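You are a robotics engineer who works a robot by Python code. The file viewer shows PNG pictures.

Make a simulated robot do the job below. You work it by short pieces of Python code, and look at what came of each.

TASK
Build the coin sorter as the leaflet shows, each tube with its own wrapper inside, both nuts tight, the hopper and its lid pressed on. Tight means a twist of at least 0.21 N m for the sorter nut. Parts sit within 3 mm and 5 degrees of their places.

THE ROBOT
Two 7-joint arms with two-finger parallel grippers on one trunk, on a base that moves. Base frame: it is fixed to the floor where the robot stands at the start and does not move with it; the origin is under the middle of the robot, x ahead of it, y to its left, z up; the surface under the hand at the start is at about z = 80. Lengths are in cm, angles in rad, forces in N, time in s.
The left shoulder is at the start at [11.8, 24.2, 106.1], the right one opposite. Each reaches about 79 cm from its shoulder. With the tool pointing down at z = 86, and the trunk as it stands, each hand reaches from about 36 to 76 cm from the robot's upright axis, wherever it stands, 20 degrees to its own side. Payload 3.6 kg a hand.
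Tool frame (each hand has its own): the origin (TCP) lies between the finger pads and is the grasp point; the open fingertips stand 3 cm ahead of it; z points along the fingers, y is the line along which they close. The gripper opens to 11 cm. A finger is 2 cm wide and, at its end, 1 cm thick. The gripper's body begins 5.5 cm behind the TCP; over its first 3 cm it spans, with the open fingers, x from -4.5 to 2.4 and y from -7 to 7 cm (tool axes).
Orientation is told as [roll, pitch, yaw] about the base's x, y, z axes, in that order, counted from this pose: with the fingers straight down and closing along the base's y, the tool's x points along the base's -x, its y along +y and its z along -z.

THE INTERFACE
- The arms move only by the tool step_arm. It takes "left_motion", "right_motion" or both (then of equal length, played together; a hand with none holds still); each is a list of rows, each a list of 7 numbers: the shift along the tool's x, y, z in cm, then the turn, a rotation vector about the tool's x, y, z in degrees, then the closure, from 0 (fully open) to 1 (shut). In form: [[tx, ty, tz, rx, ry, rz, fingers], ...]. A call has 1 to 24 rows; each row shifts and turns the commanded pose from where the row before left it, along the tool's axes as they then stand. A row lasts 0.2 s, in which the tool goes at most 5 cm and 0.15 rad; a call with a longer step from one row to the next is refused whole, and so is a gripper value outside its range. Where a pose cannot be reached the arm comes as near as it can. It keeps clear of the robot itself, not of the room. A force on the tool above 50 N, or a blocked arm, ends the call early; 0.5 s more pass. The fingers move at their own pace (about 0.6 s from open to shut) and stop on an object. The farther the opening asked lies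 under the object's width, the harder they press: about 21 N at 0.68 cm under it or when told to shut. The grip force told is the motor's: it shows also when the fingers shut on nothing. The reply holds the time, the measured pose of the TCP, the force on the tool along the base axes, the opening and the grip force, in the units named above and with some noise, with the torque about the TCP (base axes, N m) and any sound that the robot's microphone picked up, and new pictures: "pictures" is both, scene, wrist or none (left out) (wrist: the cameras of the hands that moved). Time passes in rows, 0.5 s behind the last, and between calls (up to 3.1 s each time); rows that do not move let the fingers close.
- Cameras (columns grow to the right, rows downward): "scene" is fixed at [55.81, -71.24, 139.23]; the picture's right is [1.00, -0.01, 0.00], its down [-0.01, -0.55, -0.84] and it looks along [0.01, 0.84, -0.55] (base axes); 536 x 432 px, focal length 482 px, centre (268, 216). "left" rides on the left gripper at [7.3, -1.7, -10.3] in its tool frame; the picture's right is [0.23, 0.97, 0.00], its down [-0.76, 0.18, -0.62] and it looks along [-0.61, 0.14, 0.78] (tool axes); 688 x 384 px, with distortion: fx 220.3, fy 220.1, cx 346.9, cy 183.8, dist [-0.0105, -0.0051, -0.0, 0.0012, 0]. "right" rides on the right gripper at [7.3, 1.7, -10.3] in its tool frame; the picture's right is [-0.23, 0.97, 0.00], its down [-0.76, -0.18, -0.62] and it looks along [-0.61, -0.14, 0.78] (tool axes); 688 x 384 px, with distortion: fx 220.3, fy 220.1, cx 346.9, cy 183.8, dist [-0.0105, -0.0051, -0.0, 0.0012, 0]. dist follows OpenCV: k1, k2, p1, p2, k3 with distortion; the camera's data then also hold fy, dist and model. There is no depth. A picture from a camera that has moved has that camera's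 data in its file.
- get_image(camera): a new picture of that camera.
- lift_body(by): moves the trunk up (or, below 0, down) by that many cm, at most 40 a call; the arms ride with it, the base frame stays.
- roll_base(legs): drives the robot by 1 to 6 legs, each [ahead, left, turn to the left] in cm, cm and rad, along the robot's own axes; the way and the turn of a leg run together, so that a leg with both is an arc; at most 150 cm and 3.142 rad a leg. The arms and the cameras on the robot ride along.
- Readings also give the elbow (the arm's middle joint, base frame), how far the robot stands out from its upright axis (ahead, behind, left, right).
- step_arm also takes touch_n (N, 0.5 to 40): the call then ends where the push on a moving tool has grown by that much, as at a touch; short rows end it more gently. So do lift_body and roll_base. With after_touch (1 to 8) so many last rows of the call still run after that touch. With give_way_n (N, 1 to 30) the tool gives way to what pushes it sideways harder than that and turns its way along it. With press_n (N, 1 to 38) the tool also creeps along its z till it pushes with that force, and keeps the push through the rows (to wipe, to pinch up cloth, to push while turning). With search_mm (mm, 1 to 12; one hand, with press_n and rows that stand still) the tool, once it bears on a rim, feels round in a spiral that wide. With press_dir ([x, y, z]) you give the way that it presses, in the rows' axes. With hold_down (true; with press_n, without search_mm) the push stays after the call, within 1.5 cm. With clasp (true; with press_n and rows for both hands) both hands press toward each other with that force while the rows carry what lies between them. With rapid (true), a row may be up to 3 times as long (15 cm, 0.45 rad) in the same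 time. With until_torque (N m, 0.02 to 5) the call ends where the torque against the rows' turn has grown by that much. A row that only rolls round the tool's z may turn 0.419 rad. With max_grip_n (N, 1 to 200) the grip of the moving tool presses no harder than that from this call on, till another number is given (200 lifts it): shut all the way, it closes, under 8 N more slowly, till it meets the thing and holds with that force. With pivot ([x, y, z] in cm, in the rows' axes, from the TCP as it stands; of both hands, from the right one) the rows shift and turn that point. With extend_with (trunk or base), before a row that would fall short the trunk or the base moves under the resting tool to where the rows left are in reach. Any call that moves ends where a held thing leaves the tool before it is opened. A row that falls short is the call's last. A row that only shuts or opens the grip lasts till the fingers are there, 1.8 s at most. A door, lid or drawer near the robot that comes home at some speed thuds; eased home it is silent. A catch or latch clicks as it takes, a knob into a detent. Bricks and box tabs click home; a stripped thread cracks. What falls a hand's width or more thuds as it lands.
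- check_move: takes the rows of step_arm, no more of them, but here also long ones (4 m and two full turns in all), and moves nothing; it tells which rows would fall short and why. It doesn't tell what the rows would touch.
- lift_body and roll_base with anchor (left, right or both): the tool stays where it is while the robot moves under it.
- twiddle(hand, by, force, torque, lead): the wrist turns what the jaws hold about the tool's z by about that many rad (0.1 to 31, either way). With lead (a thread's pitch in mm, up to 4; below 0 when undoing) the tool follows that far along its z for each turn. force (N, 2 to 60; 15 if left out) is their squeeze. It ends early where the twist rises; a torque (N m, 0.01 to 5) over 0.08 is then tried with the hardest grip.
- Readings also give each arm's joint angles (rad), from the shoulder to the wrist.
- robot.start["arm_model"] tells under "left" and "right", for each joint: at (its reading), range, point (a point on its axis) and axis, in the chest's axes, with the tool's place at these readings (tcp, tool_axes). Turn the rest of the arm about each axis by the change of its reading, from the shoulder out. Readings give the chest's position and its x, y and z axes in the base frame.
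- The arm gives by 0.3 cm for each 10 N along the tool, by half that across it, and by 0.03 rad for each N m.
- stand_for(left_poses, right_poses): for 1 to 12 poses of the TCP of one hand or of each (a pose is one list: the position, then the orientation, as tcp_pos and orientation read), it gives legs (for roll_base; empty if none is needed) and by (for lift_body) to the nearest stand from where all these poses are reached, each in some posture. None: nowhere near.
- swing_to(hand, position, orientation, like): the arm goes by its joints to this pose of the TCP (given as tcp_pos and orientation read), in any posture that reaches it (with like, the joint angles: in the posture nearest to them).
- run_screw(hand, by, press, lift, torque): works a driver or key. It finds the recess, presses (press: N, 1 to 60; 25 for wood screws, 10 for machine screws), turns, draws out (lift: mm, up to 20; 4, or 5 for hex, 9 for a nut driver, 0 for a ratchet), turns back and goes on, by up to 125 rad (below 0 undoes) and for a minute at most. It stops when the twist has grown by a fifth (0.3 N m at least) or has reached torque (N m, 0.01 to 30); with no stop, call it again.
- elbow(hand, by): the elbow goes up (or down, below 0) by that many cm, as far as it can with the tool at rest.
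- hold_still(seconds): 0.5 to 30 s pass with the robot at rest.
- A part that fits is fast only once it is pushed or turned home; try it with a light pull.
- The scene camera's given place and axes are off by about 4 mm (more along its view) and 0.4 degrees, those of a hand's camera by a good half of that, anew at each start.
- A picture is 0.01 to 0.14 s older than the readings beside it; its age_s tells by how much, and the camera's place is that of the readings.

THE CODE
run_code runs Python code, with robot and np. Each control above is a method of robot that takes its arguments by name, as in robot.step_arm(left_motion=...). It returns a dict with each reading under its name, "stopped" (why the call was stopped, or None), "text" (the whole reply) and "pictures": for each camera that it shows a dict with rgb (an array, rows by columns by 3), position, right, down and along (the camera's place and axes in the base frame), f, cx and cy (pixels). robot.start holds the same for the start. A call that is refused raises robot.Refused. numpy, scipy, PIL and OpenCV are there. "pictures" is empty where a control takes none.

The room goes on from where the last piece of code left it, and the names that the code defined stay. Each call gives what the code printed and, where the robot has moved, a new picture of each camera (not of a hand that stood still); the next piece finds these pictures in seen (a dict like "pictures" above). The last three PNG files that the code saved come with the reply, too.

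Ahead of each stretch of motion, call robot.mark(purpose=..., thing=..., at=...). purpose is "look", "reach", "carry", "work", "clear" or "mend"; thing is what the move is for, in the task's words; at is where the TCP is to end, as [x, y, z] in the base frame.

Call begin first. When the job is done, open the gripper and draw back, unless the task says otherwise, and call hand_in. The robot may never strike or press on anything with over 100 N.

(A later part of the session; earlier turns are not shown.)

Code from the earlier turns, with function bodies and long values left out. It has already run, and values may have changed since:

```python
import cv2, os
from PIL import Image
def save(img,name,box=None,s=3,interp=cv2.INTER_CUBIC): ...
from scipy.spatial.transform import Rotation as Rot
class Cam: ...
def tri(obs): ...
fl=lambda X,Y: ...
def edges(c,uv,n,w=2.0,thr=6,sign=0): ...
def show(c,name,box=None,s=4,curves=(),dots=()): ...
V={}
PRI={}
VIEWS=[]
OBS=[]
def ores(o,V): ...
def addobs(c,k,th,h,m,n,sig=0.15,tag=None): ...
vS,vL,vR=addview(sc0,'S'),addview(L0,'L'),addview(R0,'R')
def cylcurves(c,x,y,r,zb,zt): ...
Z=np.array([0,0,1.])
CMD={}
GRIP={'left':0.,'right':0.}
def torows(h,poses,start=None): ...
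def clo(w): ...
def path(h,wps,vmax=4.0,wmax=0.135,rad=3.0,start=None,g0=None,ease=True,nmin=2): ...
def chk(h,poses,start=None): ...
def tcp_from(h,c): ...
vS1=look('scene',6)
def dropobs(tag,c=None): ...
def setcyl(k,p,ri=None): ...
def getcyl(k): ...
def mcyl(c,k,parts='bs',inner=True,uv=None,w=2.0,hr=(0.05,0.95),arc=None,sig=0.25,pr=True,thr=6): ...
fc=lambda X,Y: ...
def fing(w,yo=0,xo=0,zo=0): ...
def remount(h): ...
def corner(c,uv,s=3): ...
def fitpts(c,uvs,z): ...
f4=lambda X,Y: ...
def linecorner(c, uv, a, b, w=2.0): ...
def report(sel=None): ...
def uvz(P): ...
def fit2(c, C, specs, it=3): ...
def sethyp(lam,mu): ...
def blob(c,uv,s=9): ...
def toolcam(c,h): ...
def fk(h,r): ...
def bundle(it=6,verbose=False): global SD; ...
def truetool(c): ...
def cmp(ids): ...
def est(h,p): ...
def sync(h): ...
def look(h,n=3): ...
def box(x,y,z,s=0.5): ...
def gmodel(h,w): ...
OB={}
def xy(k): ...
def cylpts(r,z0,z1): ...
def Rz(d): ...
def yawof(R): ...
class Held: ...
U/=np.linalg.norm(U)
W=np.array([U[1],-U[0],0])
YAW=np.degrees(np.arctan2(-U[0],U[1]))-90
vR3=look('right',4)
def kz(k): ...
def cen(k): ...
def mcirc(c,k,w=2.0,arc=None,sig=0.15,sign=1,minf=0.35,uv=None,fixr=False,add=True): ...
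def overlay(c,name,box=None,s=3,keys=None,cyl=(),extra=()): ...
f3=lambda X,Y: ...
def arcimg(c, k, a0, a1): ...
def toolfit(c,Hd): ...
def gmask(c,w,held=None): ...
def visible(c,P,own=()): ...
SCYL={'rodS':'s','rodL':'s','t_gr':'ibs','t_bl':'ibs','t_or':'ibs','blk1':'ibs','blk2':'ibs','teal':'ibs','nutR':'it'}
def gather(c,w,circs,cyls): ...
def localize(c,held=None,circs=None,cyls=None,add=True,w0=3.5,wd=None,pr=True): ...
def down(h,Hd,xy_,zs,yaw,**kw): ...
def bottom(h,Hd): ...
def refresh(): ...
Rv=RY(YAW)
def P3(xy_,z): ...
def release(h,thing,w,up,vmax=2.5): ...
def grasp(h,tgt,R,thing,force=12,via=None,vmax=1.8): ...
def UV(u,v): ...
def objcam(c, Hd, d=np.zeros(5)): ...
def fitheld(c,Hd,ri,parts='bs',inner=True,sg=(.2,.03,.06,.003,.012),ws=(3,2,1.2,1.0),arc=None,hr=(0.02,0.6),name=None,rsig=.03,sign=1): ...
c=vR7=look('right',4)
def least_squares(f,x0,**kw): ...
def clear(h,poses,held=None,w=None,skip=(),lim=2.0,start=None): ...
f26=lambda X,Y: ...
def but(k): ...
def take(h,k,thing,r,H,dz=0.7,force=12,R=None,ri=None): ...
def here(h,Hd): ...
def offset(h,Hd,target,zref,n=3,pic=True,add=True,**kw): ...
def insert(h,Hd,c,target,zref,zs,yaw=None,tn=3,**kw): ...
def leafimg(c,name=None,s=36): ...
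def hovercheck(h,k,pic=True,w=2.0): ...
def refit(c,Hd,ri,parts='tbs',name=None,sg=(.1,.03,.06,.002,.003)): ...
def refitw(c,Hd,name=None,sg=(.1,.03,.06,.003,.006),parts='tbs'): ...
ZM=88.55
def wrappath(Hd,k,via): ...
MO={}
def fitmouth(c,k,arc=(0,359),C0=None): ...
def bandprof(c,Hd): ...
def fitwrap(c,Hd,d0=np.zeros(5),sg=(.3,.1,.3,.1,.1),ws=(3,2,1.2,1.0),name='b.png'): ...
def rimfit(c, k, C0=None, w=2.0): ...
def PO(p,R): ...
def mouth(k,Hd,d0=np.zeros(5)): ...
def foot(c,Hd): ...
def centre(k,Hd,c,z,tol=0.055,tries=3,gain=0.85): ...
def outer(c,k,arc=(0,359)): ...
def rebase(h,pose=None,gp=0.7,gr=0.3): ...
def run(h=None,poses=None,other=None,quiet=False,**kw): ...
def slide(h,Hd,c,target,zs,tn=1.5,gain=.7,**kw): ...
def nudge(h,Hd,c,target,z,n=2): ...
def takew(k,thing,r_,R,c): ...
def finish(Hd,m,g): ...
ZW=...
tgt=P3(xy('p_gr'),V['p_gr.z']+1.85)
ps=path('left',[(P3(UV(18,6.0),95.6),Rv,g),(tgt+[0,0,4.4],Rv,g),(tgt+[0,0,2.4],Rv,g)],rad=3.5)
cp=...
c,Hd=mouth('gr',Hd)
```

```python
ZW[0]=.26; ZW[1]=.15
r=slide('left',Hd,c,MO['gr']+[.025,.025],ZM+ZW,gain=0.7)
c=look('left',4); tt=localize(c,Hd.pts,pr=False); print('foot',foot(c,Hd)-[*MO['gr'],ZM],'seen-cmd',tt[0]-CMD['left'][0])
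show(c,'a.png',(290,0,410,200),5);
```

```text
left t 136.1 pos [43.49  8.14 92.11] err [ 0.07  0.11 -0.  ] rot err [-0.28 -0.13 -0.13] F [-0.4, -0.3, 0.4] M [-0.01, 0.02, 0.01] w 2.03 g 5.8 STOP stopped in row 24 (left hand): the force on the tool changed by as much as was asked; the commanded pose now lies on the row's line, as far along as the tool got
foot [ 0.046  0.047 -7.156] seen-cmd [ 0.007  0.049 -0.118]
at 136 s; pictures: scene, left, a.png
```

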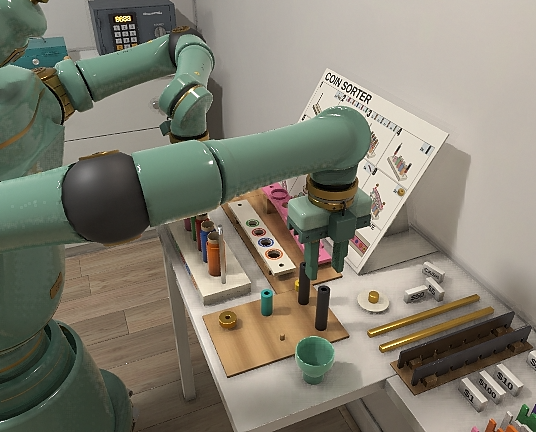

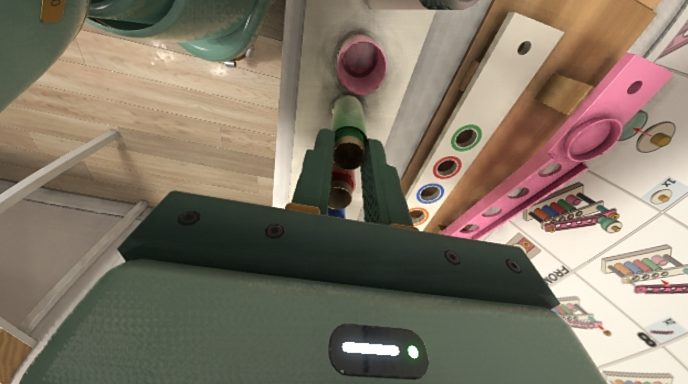

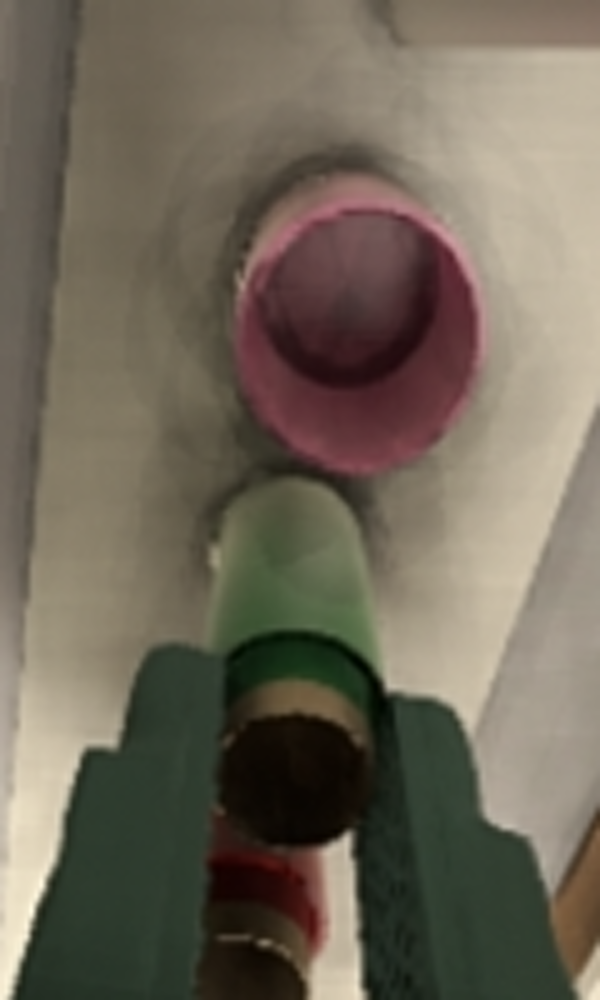

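```python
OB['w_gr']=(*xy('s_gr'),1.01,90.1); rebase('left',truetool(c),.3,.3)
release('left','green wrapper',3.3,2.8)
cE=look('left',4); localize(cE); bundle(2,True)
def axisz(c,uv,xy_):
    d=c.ray(np.array(uv,float)); s=((xy_-c.t[:2])@d[:2])/(d[:2]@d[:2]); P=c.t+s*d; return P[2],np.linalg.norm(P[:2]-xy_)
print('rodL top',axisz(vR3,f3(134,84),xy('rodL')),axisz(vS1,(165+16-.5,140+13.2-.5),xy('rodL')),'rodS top',V['rodS_t.z'],V['zbase'],uvz([*xy('rodL'),0]))
def ortho(c,z,u=(-8,31),v=(-8,27),s=22):
    us=np.arange(u[1],u[0],-1/s); vs=np.arange(v[0],v[1],1/s); vv_,uu=np.meshgrid(vs,us)
    P=np.array([V['rodS.x'],V['rodS.y'],z])+uu[...,None]*U+vv_[...,None]*W; uv=c.proj(P).astype(np.float32)
    im=cv2.remap(c.rgb,uv[...,0],uv[...,1],cv2.INTER_CUBIC); Q=(P-c.t)@c.R; im[(Q[...,2]<1)|(np.hypot(Q[...,0],Q[...,1])>2.2*Q[...,2])]=0
    for a in range(int(np.ceil(u[0]/5))*5,int(u[1])+1,5): cv2.putText(im,str(a),(0,int((u[1]-a)*s)+4),0,.4,(255,0,0)); im[min(int((u[1]-a)*s),len(im)-1),20:32]=(255,0,0)
    for a in range(int(np.ceil(v[0]/5))*5,int(v[1])+1,5): cv2.putText(im,str(a),(int((a-v[0])*s)-4,24),0,.4,(255,0,0)); im[:12,min(int((a-v[0])*s),im.shape[1]-1)]=(255,0,0)
    return im
Image.fromarray(np.hstack([ortho(vL,V['zbase']),ortho(vR,V['zbase'])])).save('a.png')
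Image.fromarray(np.hstack([ortho(vS,V['zbase']),ortho(VIEWS[30],V['zbase'])])).save('b.png')
```

```text
loc L 54 d [ 0.01 -0.05  0.03] sd [0.025 0.022 0.022] {'w1': (32, 0.09), 'w_gr': (32, 0.08), 'w_re': (32, 0.1), 'w_bl': (19, 0.05), 'p1': (32, 0.09), 'rodL': (15, 0.11)}
S [ 0.488 -0.079 -0.413] [ 0.021  0.105 -0.222] sd [0.072 0.068 0.089] [0.036 0.042 0.045]
L [-0.019 -0.057  0.394] [-0.154 -0.068 -0.199] sd [0.016 0.029 0.036] [0.019 0.032 0.03 ]
R [-0.175  0.131  0.159] [-0.114 -0.006 -0.241] sd [0.015 0.032 0.041] [0.037 0.038 0.039]
chi2 1629.8 n 640
rodL top (np.float64(97.61051224142501), np.float64(0.01505110311658531)) (np.float64(97.61993620643102), np.float64(0.0015115329607912585)) rodS top 94.5031464324641 82.24143326751626 [22.974 -0.081  0.   ]
at 138 s; pictures: scene, left, a.png, b.png
```

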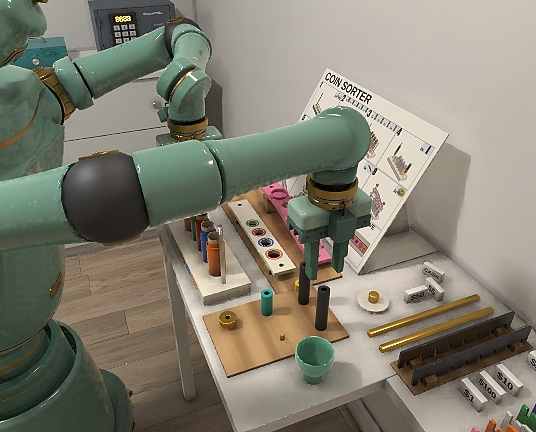

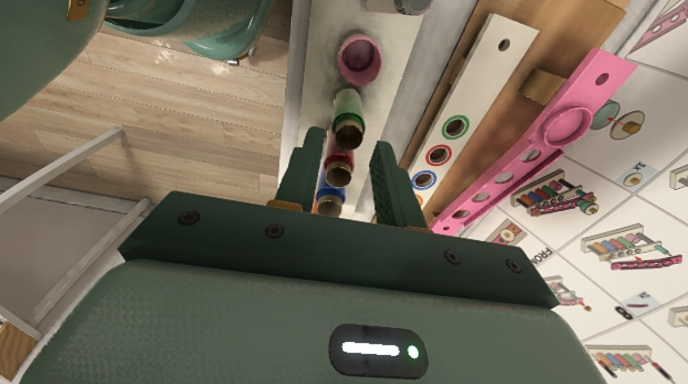

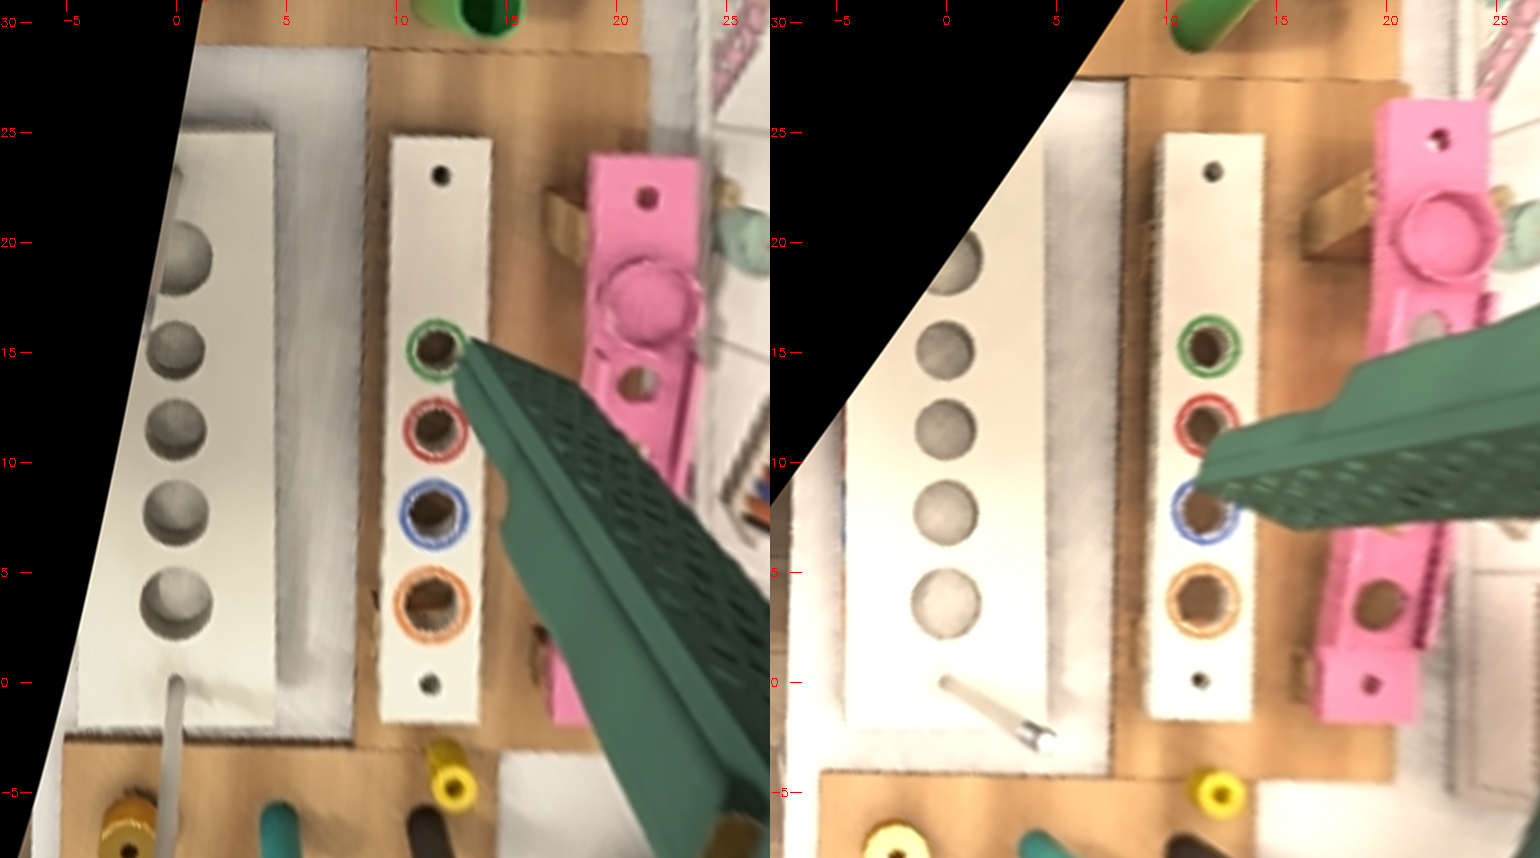

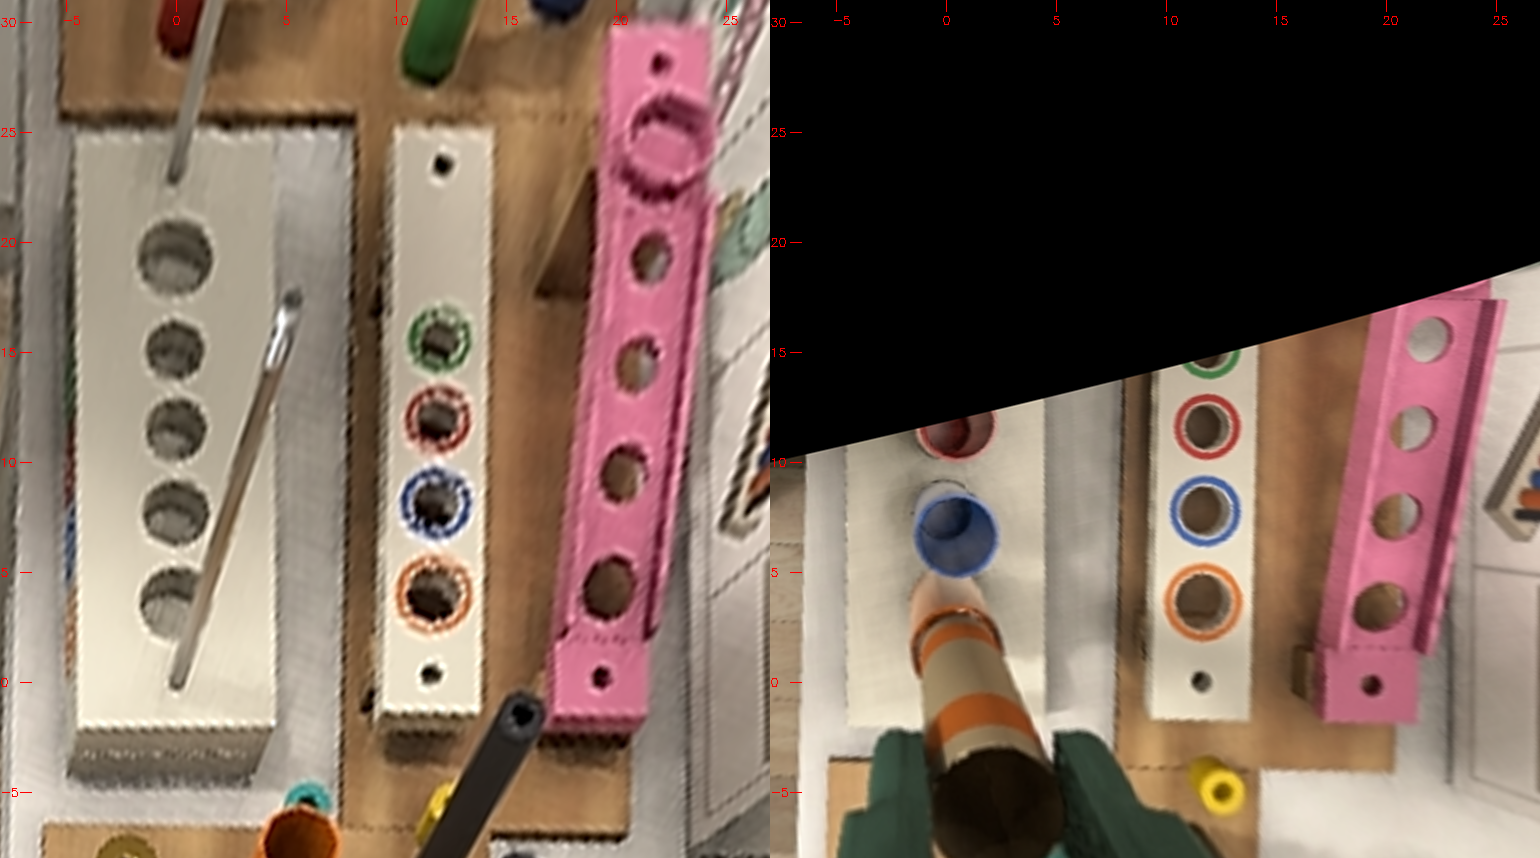

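```python
Image.fromarray(np.hstack([ortho(vL,80.3,u=(-20,32)),ortho(vR,80.3,u=(-20,32))])).save('a.png')
save(vR7.rgb,'b.png',(430,60,640,190),7)
save(vR3.rgb,'c.png',(440,0,688,290),4)
```

```text
at 138 s; pictures: a.png, b.png, c.png
```

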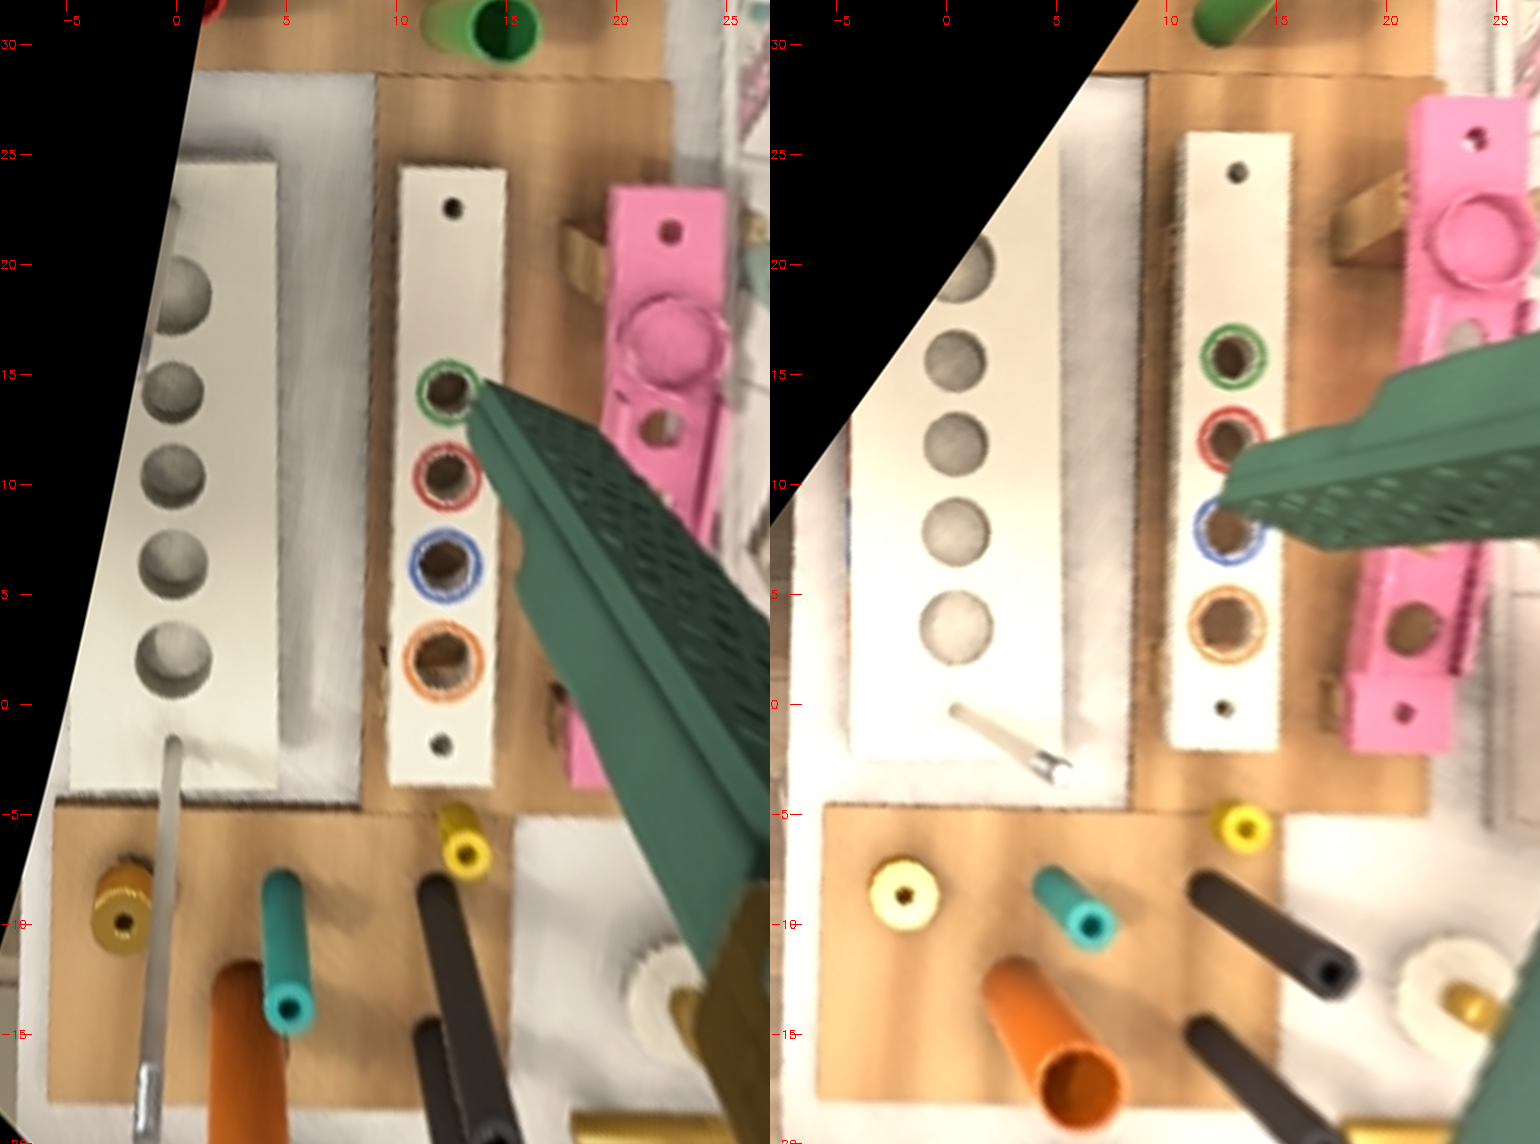

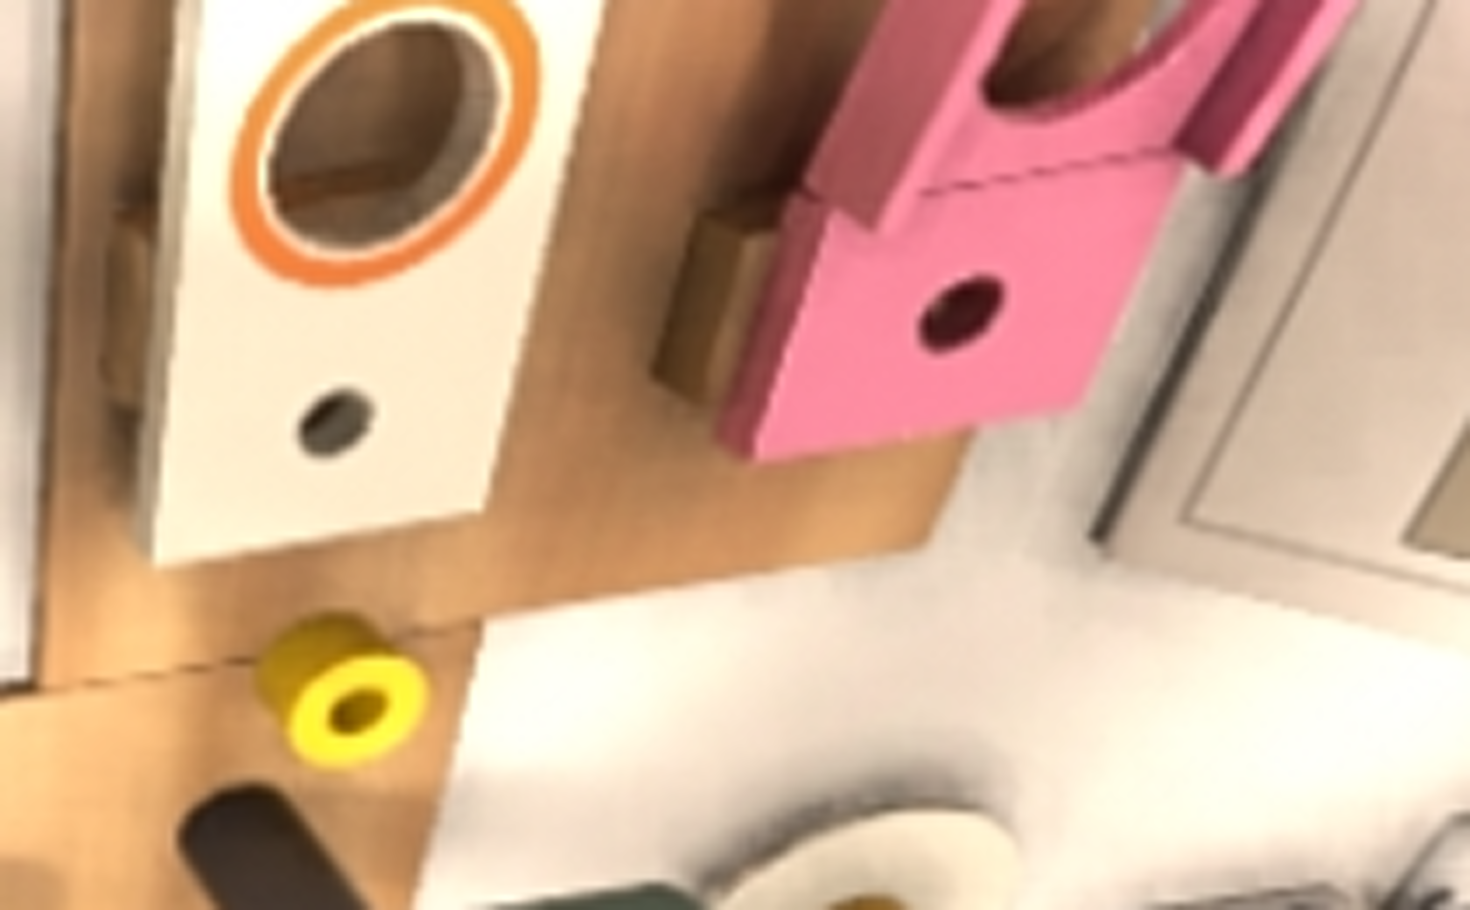

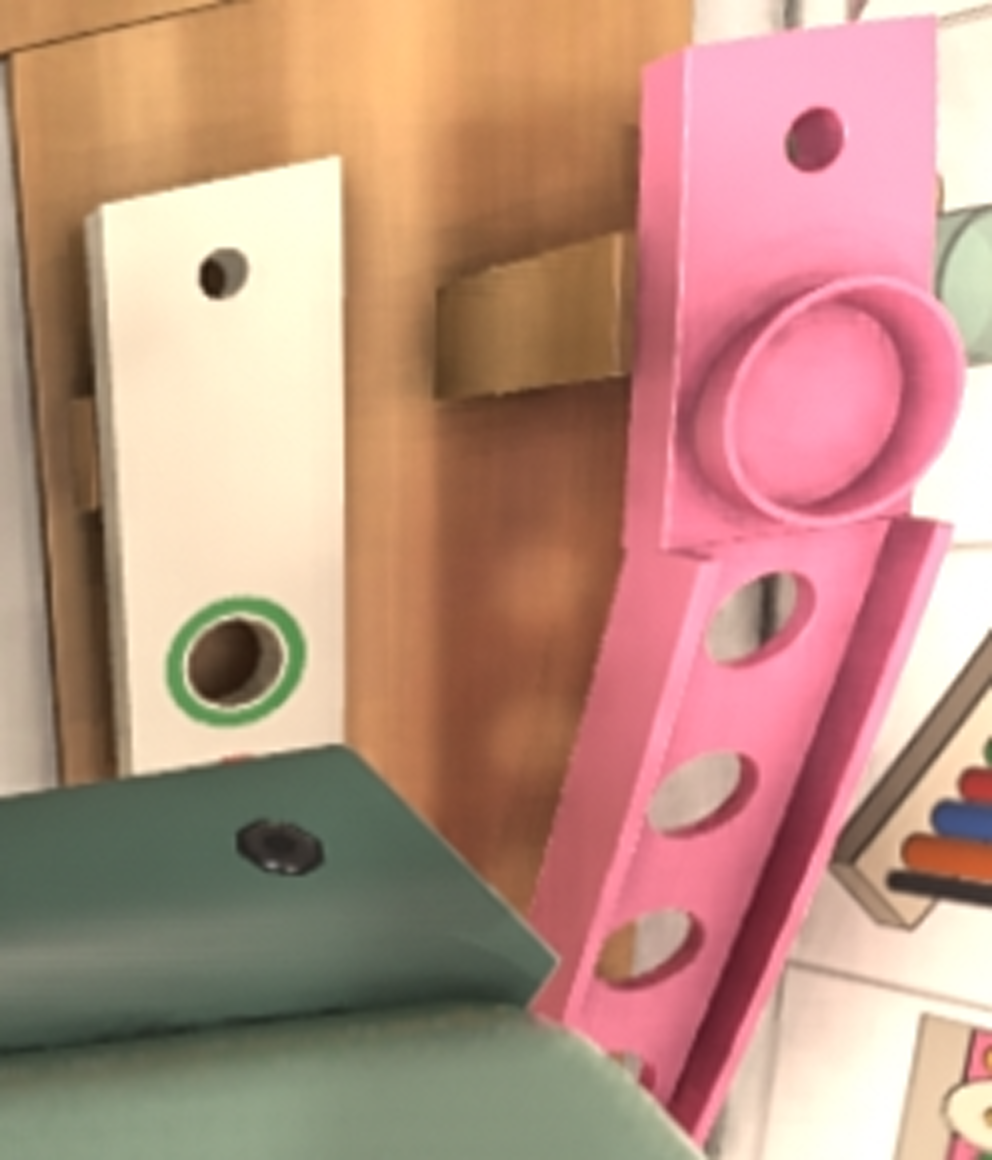

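```python
def opts(o,V):
    if len(o['k'])==6:
        ax,ay,bx,by,z,_=o['k']; h=o['h']; return np.stack([V[ax]+(V[bx]-V[ax])*h,V[ay]+(V[by]-V[ay])*h,V[z]+0*h],-1)
    kx,ky,kr,k0,k1=o['k']; th=o['th']; r=V[kr] if kr else 0.
    z=V[k0]+(V[k1]-V[k0])*o['h']
    return np.stack([V[kx]+r*np.cos(th),V[ky]+r*np.sin(th),z+0*th],-1)
LINES={}
def defline(name,a,b,z,side,sign):
    # side: (du,dv) toward which the camera must lie; sign: +1 if brighter toward that side, 0 unknown
    A,B=UV(*a),UV(*b)
    for k,v in zip(('ax','ay','bx','by'),(*A,*B)): V[name+'.'+k]=v; PRI[name+'.'+k]=(v,.3)
    LINES[name]=((name+'.ax',name+'.ay',name+'.bx',name+'.by',z,None),side[0]*U+side[1]*W,sign)
V['zm_top']=80.35; V['zm_bot']=79.95; PRI['zm_top']=(80.35,.15); PRI['zm_bot']=(79.95,.15)
defline('b_far',(-1.5,4.5),(24.5,4.5),'zbase',(0,-1),0); defline('b_near',(-1.5,-4.5),(24.5,-4.5),'zbase',(0,1),0)
defline('b_end0',(-2,-4),(-2,4),'zbase',(1,0),0); defline('b_end1',(25,-4),(25,4),'zbase',(-1,0),0)
defline('mm_near',(-4,8.3),(28,9.05),'zm_bot',(0,-1),1); defline('mm_end',(-5.0,15.8),(-5.15,21.4),'zm_top',(1,0),-1)
defline('mm_far',(-4.8,21.85),(28,22.5),'zm_top',(0,-1),-1); defline('rm_near',(-4.15,-5.2),(-4.45,8),'zm_bot',(1,0),1)
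defline('rm_far',(-5.5,15.4),(-18,15.1),'zm_top',(0,-1),-1); defline('rm_left',(-5,-5.5),(-17.5,-5.8),'zm_top',(0,1),-1)
defline('rm_end',(-18.1,-5.4),(-18.4,14.7),'zm_top',(1,0),-1); defline('lm_near',(28.6,-4),(28.35,8.7),'zm_bot',(-1,0),1)
RECT={'base':(-2.1,25.1,-4.6,4.6,82.24,82.24),'plate':(-1.9,25,9.1,14.4,82.5,82.5),'ramp':(-2.1,25,16.6,22.2,82.5,86.5)}
_vis=visible
def visible(c,P,own=()):
    ok=_vis(c,P,own); o=np.array([V['rodS.x'],V['rodS.y'],0]); B=np.array([U,W,Z]).T; Q=(P-o)@B; C=(c.t-o)@B
    for k,(u0,u1,v0,v1,z0,z1) in RECT.items():
        for z in {z0,z1}:
            s=(z-Q[:,2])/(C[2]-Q[:,2]); X=Q+s[:,None]*(C-Q)
            ok&=~((Q[:,2]<z0-.6)&(X[:,0]>u0)&(X[:,0]<u1)&(X[:,1]>v0)&(X[:,1]<v1))
    return ok
_gather=gather
def gatherl(c,w):
    E=[]
    for name,(k,side,sign) in LINES.items():
        h=np.linspace(0,1,40); P=opts(dict(k=k,h=h),V)
        if (c.t-P[20])@side<1: continue
        ok=visible(c,P)
        if ok.sum()<4: continue
        h,P=h[ok],P[ok]; uv=c.proj(P); tg=c.proj(opts(dict(k=k,h=h+1e-3),V))-uv; n=np.stack([tg[:,1],-tg[:,0]],-1); n/=np.linalg.norm(n,axis=1,keepdims=True)
        n*=np.sign(((c.proj(P+.01*side)-uv)*n).sum(1))[:,None]; m,ok,b=edges(c,uv,n,w,5,sign)
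        if ok.sum()>=4: E.append((name,k,0*h[ok],h[ok],m[ok],n[ok],.35))
    return E
def gather(c,w,circs,cyls): return _gather(c,w,circs,cyls)+gatherl(c,w)
vL.mask=gmask(vL,11); vR.mask=gmask(vR,11)
use=[vL,vR]+[VIEWS[i] for i in (8,9,10,11,12,13,16,21,25,27,30,33,37,39,45,48,52,54) if getattr(VIEWS[i],'mask',None) is not None]
for w in (3,1.3):
    for n_ in LINES: dropobs(n_)
    for c in use:
        for tag,k,th,h,m,n,sig in gatherl(c,w): addobs(c,k,th,h,m,n,sig,tag)
    bundle(3)
for n_ in LINES:
    e=[np.median(np.abs(ores(o,V)/o['w'])) for o in OBS if o['tag']==n_]; print(n_,len(e),np.round(np.median(e),2) if e else None,uvz([V[n_+'.ax'],V[n_+'.ay'],0])[:2].round(2),uvz([V[n_+'.bx'],V[n_+'.by'],0])[:2].round(2))
print(V['zm_top'],V['zm_bot'],V['zbase'])
setcyl('yel',[*tri([(vR7,np.array([430+358/7-.5,60+711/7-.5])),(vL,fl(455,393))])[0][:2],.95,80.47,81.9],.44)
for c in (vR7,VIEWS[13],vL,vR,VIEWS[30]): mcyl(c,'yel','t',w=1.5)
PRI['yel.zb']=(80.47,.02); bundle(2); SCYL['yel']='it'; refresh()
for k in ['yel','teal','blk1','blk2','nutR','nutL']: print(k,getcyl(k).round(2),round(V[k+'.ri'],2))
OB['rodL']=(*xy('rodL'),.4,97.6); OB['rodS']=(*xy('rodS'),.4,94.55)
g=GRIP['right']; chk('right',[(P3(xy('blk2'),90.5),Rv,g),(P3(xy('blk2'),100),Rv,g),(P3(UV(10,6),106),Rv,g),(P3(xy('rodL'),109),Rv,g),(P3(xy('rodL'),100),Rv,g),(P3(xy('rodL'),92.3),Rv,g)])
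```

```text
b_far 16 0.11 [-1.51  4.5 ] [24.49  4.41]
b_near 16 0.2 [-1.51 -4.46] [24.49 -4.59]
b_end0 7 0.09 [-2.05 -4.  ] [-2.  4.]
b_end1 1 0.07 [24.94 -4.  ] [24.96  4.  ]
mm_near 17 0.1 [-4.01  8.38] [27.99  9.11]
mm_end 10 0.13 [-4.94 15.8 ] [-5.1 21.4]
mm_far 4 0.08 [-4.81 21.85] [27.99 22.61]
rm_near 8 0.12 [-4.53 -5.21] [-4.78  7.99]
rm_far 11 0.12 [-5.51 15.34] [-18.01  15.07]
rm_left 6 0.14 [-5.01 -5.62] [-17.51  -5.88]
rm_end 8 0.11 [-18.01  -5.4 ] [-18.47  14.7 ]
lm_near 1 0.21 [28.61 -4.  ] [28.31  8.7 ]
80.39762606652224 79.96348125104699 82.23777182173201
yel R 12 in [63.12 -5.54] 0.42 0.05 1.0 out [63.19 -5.57  0.95] (0.2, 0.88)
yel R 13 in [63.12 -5.54] 0.41 0.12 1.0 out [63.21 -5.58  0.95] (0.2, 0.81)
yel L 1 in [63.11 -5.56] 0.42 0.09 1.0 out [63.17 -5.61  0.95] (0.09, 1.0)
yel R 2 in [63.11 -5.6 ] 0.38 0.08 1.0 out [63.25 -5.6   0.95] (0.1, 1.0)
yel L 30 in [63.11 -5.56] 0.44 0.14 1.0 out [63.16 -5.59  0.95] (0.07, 1.0)
yel [63.14 -5.56  1.01 80.47 81.87] 0.42
teal [ 57.02 -11.51   0.96  80.43  84.85] 0.45
blk1 [63.49 -8.91  0.97 80.48 88.66] 0.43
blk2 [ 65.92 -14.92   0.96  80.48  88.7 ] 0.44
nutR [ 50.54 -14.11   1.45  80.7   81.93] 0.41
nutL [40.86 29.62  1.42 80.7  81.95] 0.44
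right hand would fall short: row 3, 4, 5, 6 (row 3: the arm would meet the other arm; short by 2.6 cm and 0.0 rad; the last pose is in reach with the trunk moved by -15.0 cm; with extend_with the robot looks for a place from which the rows are in reach)
at 138 s; pictures: scene
```

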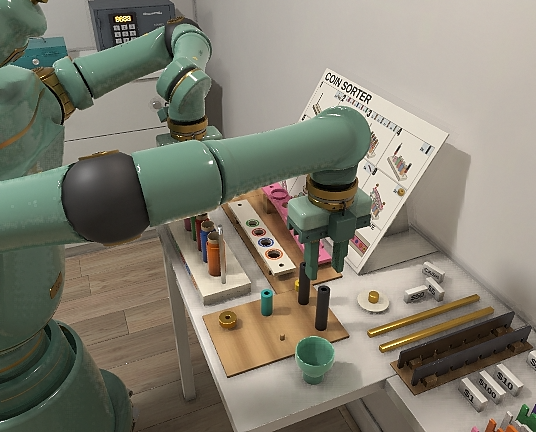

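```python
c=hovercheck('right','blk2'); print('seen-cmd',truetool(c)[0]-CMD['right'][0],np.degrees(Rot.from_matrix(truetool(c)[1]@CMD['right'][1].T).as_rotvec())); cH=c
gl=GRIP['left']; park=P3(UV(44,11),96)
pl_=path('left',[(P3(UV(18,6.2),96),Rv,gl),(park,Rv,clo(4.4))],rad=3); clear('left',pl_); print(len(pl_))
def chk2(pl,pr):
    n=max(len(pl),len(pr)); pl=pl+[pl[-1]]*(n-len(pl)); pr=pr+[pr[-1]]*(n-len(pr))
    print(robot.check_move(left_motion=torows('left',pl),right_motion=torows('right',pr))['text'])
chk2([pl_[2],pl_[-1]],[(P3(xy('blk2'),93),Rv,g),(P3(xy('blk2'),90.5),Rv,g),(P3(xy('blk2'),100),Rv,g),(P3(UV(10,6),106),Rv,g),(P3(xy('rodL'),109),Rv,g),(P3(xy('rodL'),100),Rv,g),(P3(xy('rodL'),92.3),Rv,g)])
```

```text
loc R 55 d [-0.09 -0.08  0.09] sd [0.018 0.022 0.02 ] {'blk1': (59, 0.4), 'teal': (80, 0.22), 'nutR': (48, 0.16), 'rm_far': (32, 0.23), 'rm_left': (40, 0.26), 'rm_end': (33, 0.25)}
blk2 seen-model (array([-0.04,  0.01]), np.float64(0.47), np.float64(1.0))
seen-cmd [-0.247  0.05  -0.062] [-0.099  0.135  0.054]
clearance {'w_gr/fing': 1.85, 'zmin/fing': 91.92}
10
every row is in reach
at 138 s; pictures: scene, a.png
```

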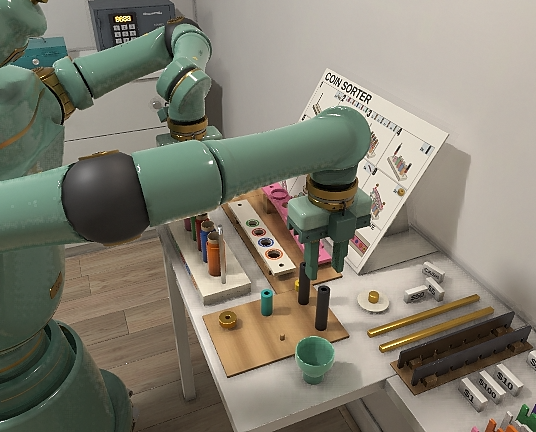

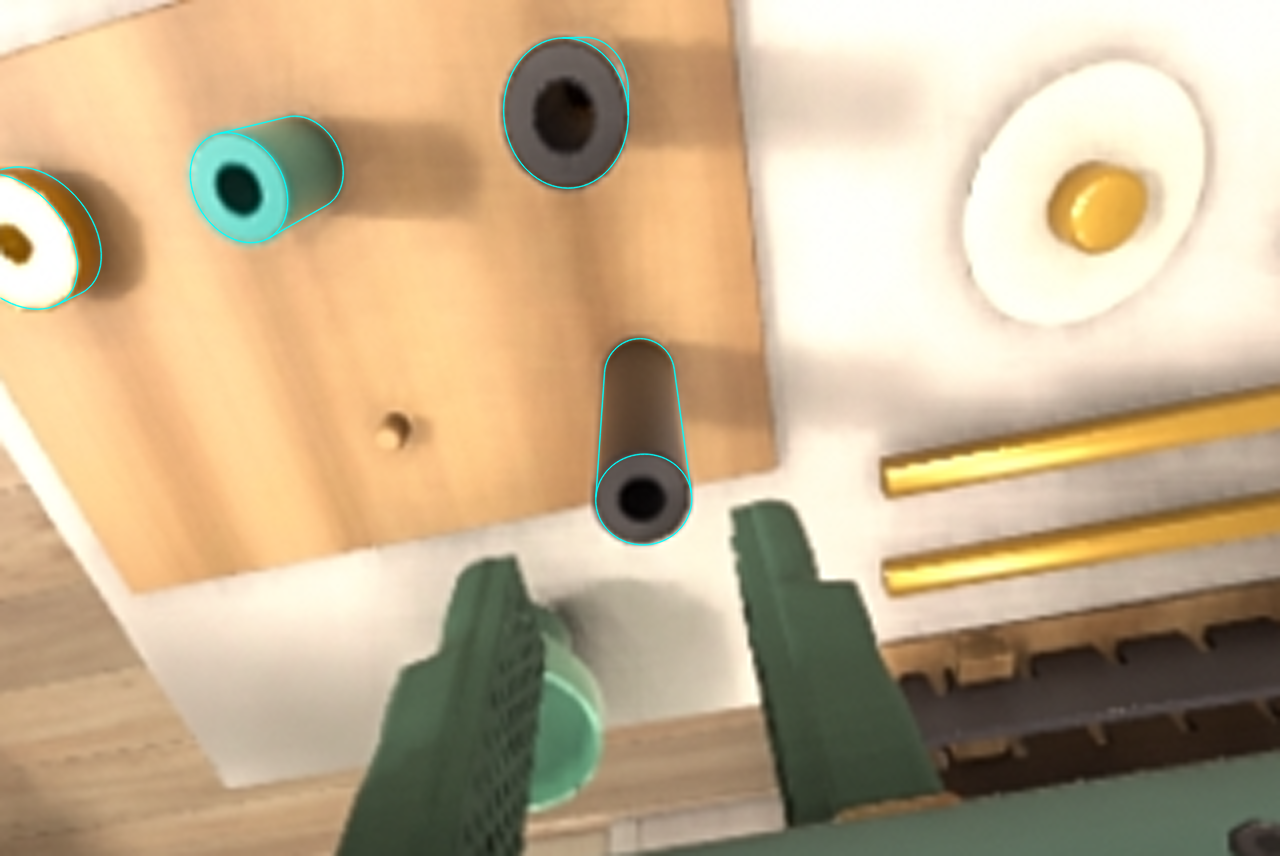

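```python
rebase('right',truetool(cH),.75,.5); tgt=P3(xy('blk2'),V['blk2.z']+1.85); g=GRIP['right']
pr_=path('right',[(tgt+[0,0,2.5],Rv),(tgt,Rv)],vmax=1.0,rad=1,nmin=10)+[(tgt,Rv,1.0)]
robot.mark(purpose='reach',thing='black spacer',at=tgt.tolist())
r=run('right',pr_,other=('left',pl_),max_grip_n=12)
def fitsp(c,Hd,name=None,sg=(.15,.04,.05,.004,.006),parts='tnbs'):
    return fitheld(c,Hd,.45,parts=parts,name=name,sg=sg,rsig=.01,hr=(.02,.7),ws=(2.5,1.5,1.0))
def after(h,k,r_,H,name='b.png',**kw):
    c=look(h); Hd=Held(CMD[h],[*xy(k),V[k+'.z']],r_,H); tt=localize(c,held=Hd.pts,cyls=but(k)); print('seen-cmd',(tt[0]-CMD[h][0]).round(2),np.degrees(Rot.from_matrix(tt[1]@CMD[h][1].T).as_rotvec()))
    Hd=Held(tt,[*xy(k),V[k+'.z']],r_,H); print('before',Hd.top.round(3)); Hd.top[1]=0.0
    Hd=fitsp(c,Hd,name,**kw); SCYL.pop(k,None); OB.pop(k,None); rebase(h,tt,.5,.3); return Hd,c
Hd,c=after('right','blk2',.96,8.25)
ZL,ZS_=97.6,94.55
def rodpath(Hd,m,zt,via,lift=86):
    return path('right',[Hd.pose(here('right',Hd),lift,YAW)]+[Hd.pose(UV(u,v),z,YAW) for u,v,z in via]+[Hd.pose(m,zt+2.6,YAW),Hd.pose(m,zt+1.4,YAW)],rad=3.5)+[(*Hd.pose(m,zt+z,YAW),1.0) for z in (1.0,.7,.5)]
cp=rodpath(Hd,xy('rodL'),ZL,[(-6,9,94),(14,2.5,100.3)],lift=88); fin=path('right',[Hd.pose(xy('rodL'),V['zbase'],YAW)],start=cp[-1][:2])
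clear('right',cp,Hd.pts,1.9); clear('right',fin,None,1.9,start=cp[-1][:2]); chk('right',cp+fin[-1:]); print(len(cp))
```

```text
right t 141.5 pos [ 66.02 -14.84  90.58] err [0.1  0.07 0.02] rot err [-0.19  0.01  0.07] F [0.6, 0.3, 1.2] M [-0.04, -0.05, -0.03] w 1.92 g 12.0  
left t 141.5 pos [41.99 38.91 95.87] err [-0.18 -0.07 -0.13] rot err [-0.15 -0.14  0.32] F [-0.4, 0.2, 0.1] M [0.03, -0.02, -0.02] w 4.36 g 0.0  
loc R 56 d [-0.01 -0.03 -0.02] sd [0.01  0.018 0.018] {'blk1': (45, 0.4), 'teal': (80, 0.29), 'nutR': (48, 0.2), 'rm_far': (32, 0.44), 'rm_left': (40, 0.16), 'rm_end': (24, 0.17)}
seen-cmd [0.06 0.09 0.03] [-0.248  0.121  0.054]
before [-0.054 -0.082  1.877]
held top [ 0.01  -0.005  1.878] bottom [-0.023  0.01  10.128] tilt [ 0.1  -0.41] r 0.963 0.455 [39, 16, 15, 16, 13, 16]
clearance {'zmin/fing': 87.95, 'rodL/held': 0.5}
clearance {'zmin/fing': 89.36, 'rodL/fing': 0.54, 'rodL/body': 0.27}
every row is in reach
18
at 141 s; pictures: scene, right, left, b.png
```

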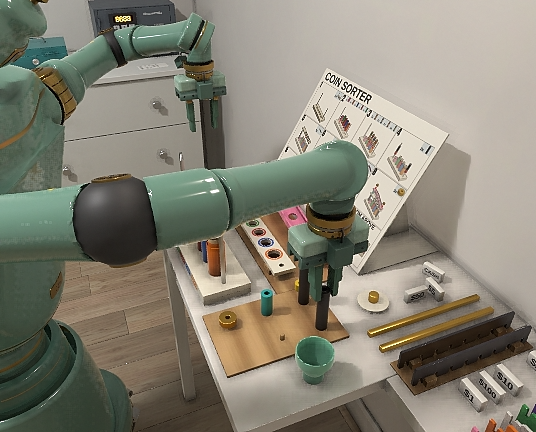

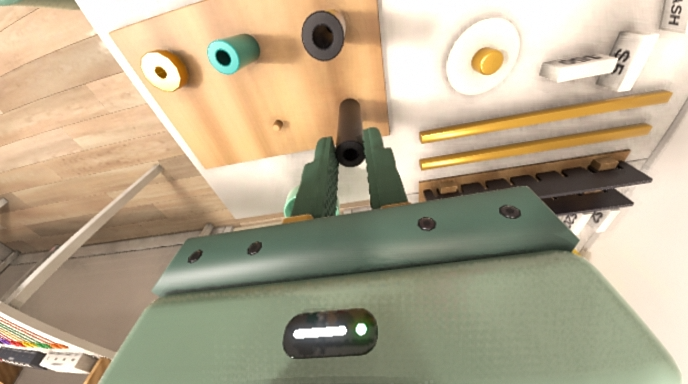

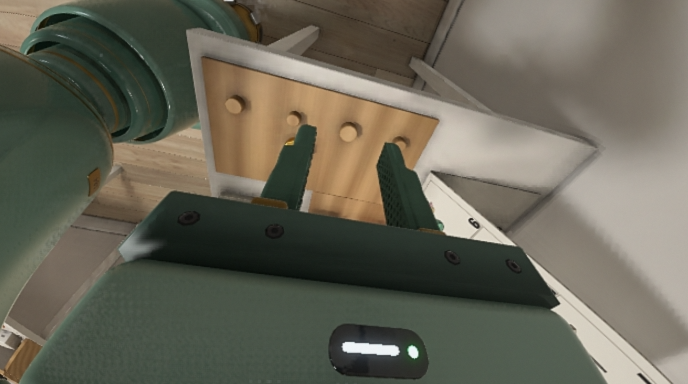

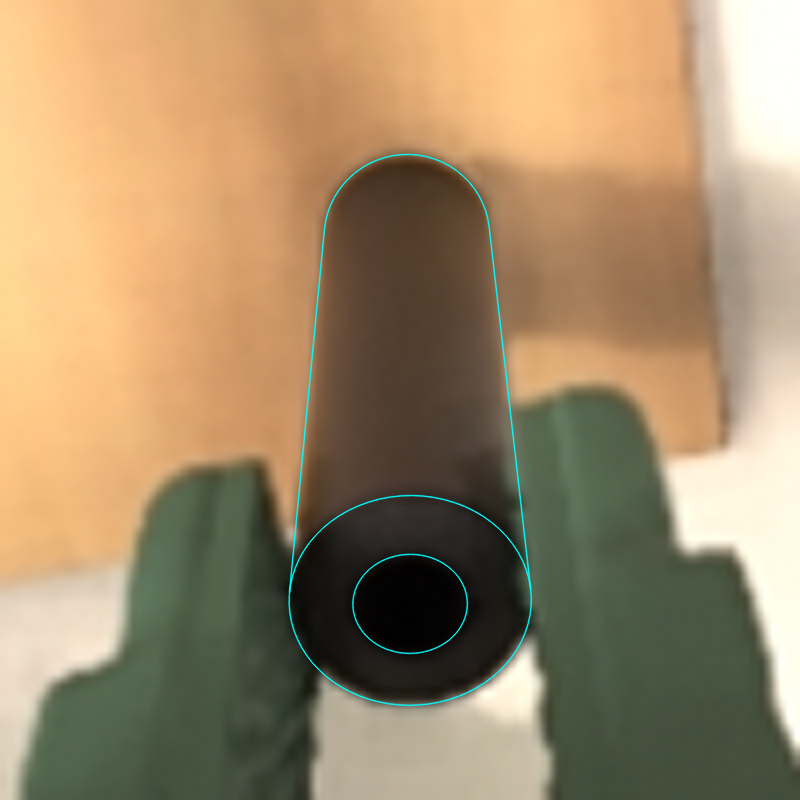

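```python
robot.mark(purpose='carry',thing='black spacer',at=fin[-1][0].tolist())
r=run('right',cp)
def overrod(h,Hd,k,zt,refit=True,**kw):
    c=look(h,4); tt=localize(c,Hd.pts)
    if refit: Hd=fitsp(c,Hd,sg=(.05,.03,.03,.004,.01),**kw)
    b=foot(c,Hd); d=b[:2]-xy(k); print('foot-rod',(b-[*xy(k),zt]).round(3),'u,v',round(d@U[:2],3),round(d@W[:2],3),'tilt',np.degrees(toolfit(c,Hd)[1][:2]).round(2),'seen-cmd',(tt[0]-CMD[h][0]).round(2))
    cur=cylcurves(c,b[0],b[1],Hd.r,b[2],b[2]+Hd.H)+[(a,(255,255,0)) for a in cylcurves(c,*xy(k),.4,V['zbase'],zt)]
    u=c.proj(P3(xy(k),zt)); bx=(u[0]-35,u[1]-60,u[0]+35,u[1]+50)
    Image.fromarray(np.hstack([show(c,None,bx,9,cur),show(c,None,bx,9)])).save('a.png'); return c,Hd
c,Hd=overrod('right',Hd,'rodL',ZL)
```

```text
right t 145.4 pos [ 40.33  15.46 108.17] err [ 0.06  0.19 -0.06] rot err [-0.04  0.03 -0.03] F [0.5, -0.8, 0.0] M [-0.03, 0.04, 0.0] w 1.92 g 11.9  
loc R 57 d [-0.01  0.02  0.04] sd [0.03  0.035 0.024] {'w0': (32, 0.43), 'w1': (29, 0.21), 'w_gr': (32, 0.09), 'w_re': (32, 0.04), 'w_bl': (32, 0.09), 'w_or': (31, 0.17), 'p0': (32, 0.27), 'p1': (32, 0.07), 'rodL': (22, 0.22), 'yel': (19, 0.09), 'b_far': (20, 0.13), 'b_near': (16, 0.14), 'b_end0': (8, 0.69), 'mm_near': (30, 0.3), 'mm_end': (26, 0.12), 'rm_near': (8, 0.73), 'rm_far': (4, 0.29), 'rm_left': (5, 0.09)}
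held top [ 0.026 -0.005  1.876] bottom [-0.043 -0.028 10.125] tilt [ 0.27 -0.25] r 0.959 0.459 [40, 15, 13, 16, 15, 16]
foot-rod [0.035 0.096 0.436] u,v 0.074 0.07 tilt [0.16 0.41] seen-cmd [ 0.07  0.14 -0.07]
at 145 s; pictures: scene, right, a.png
```

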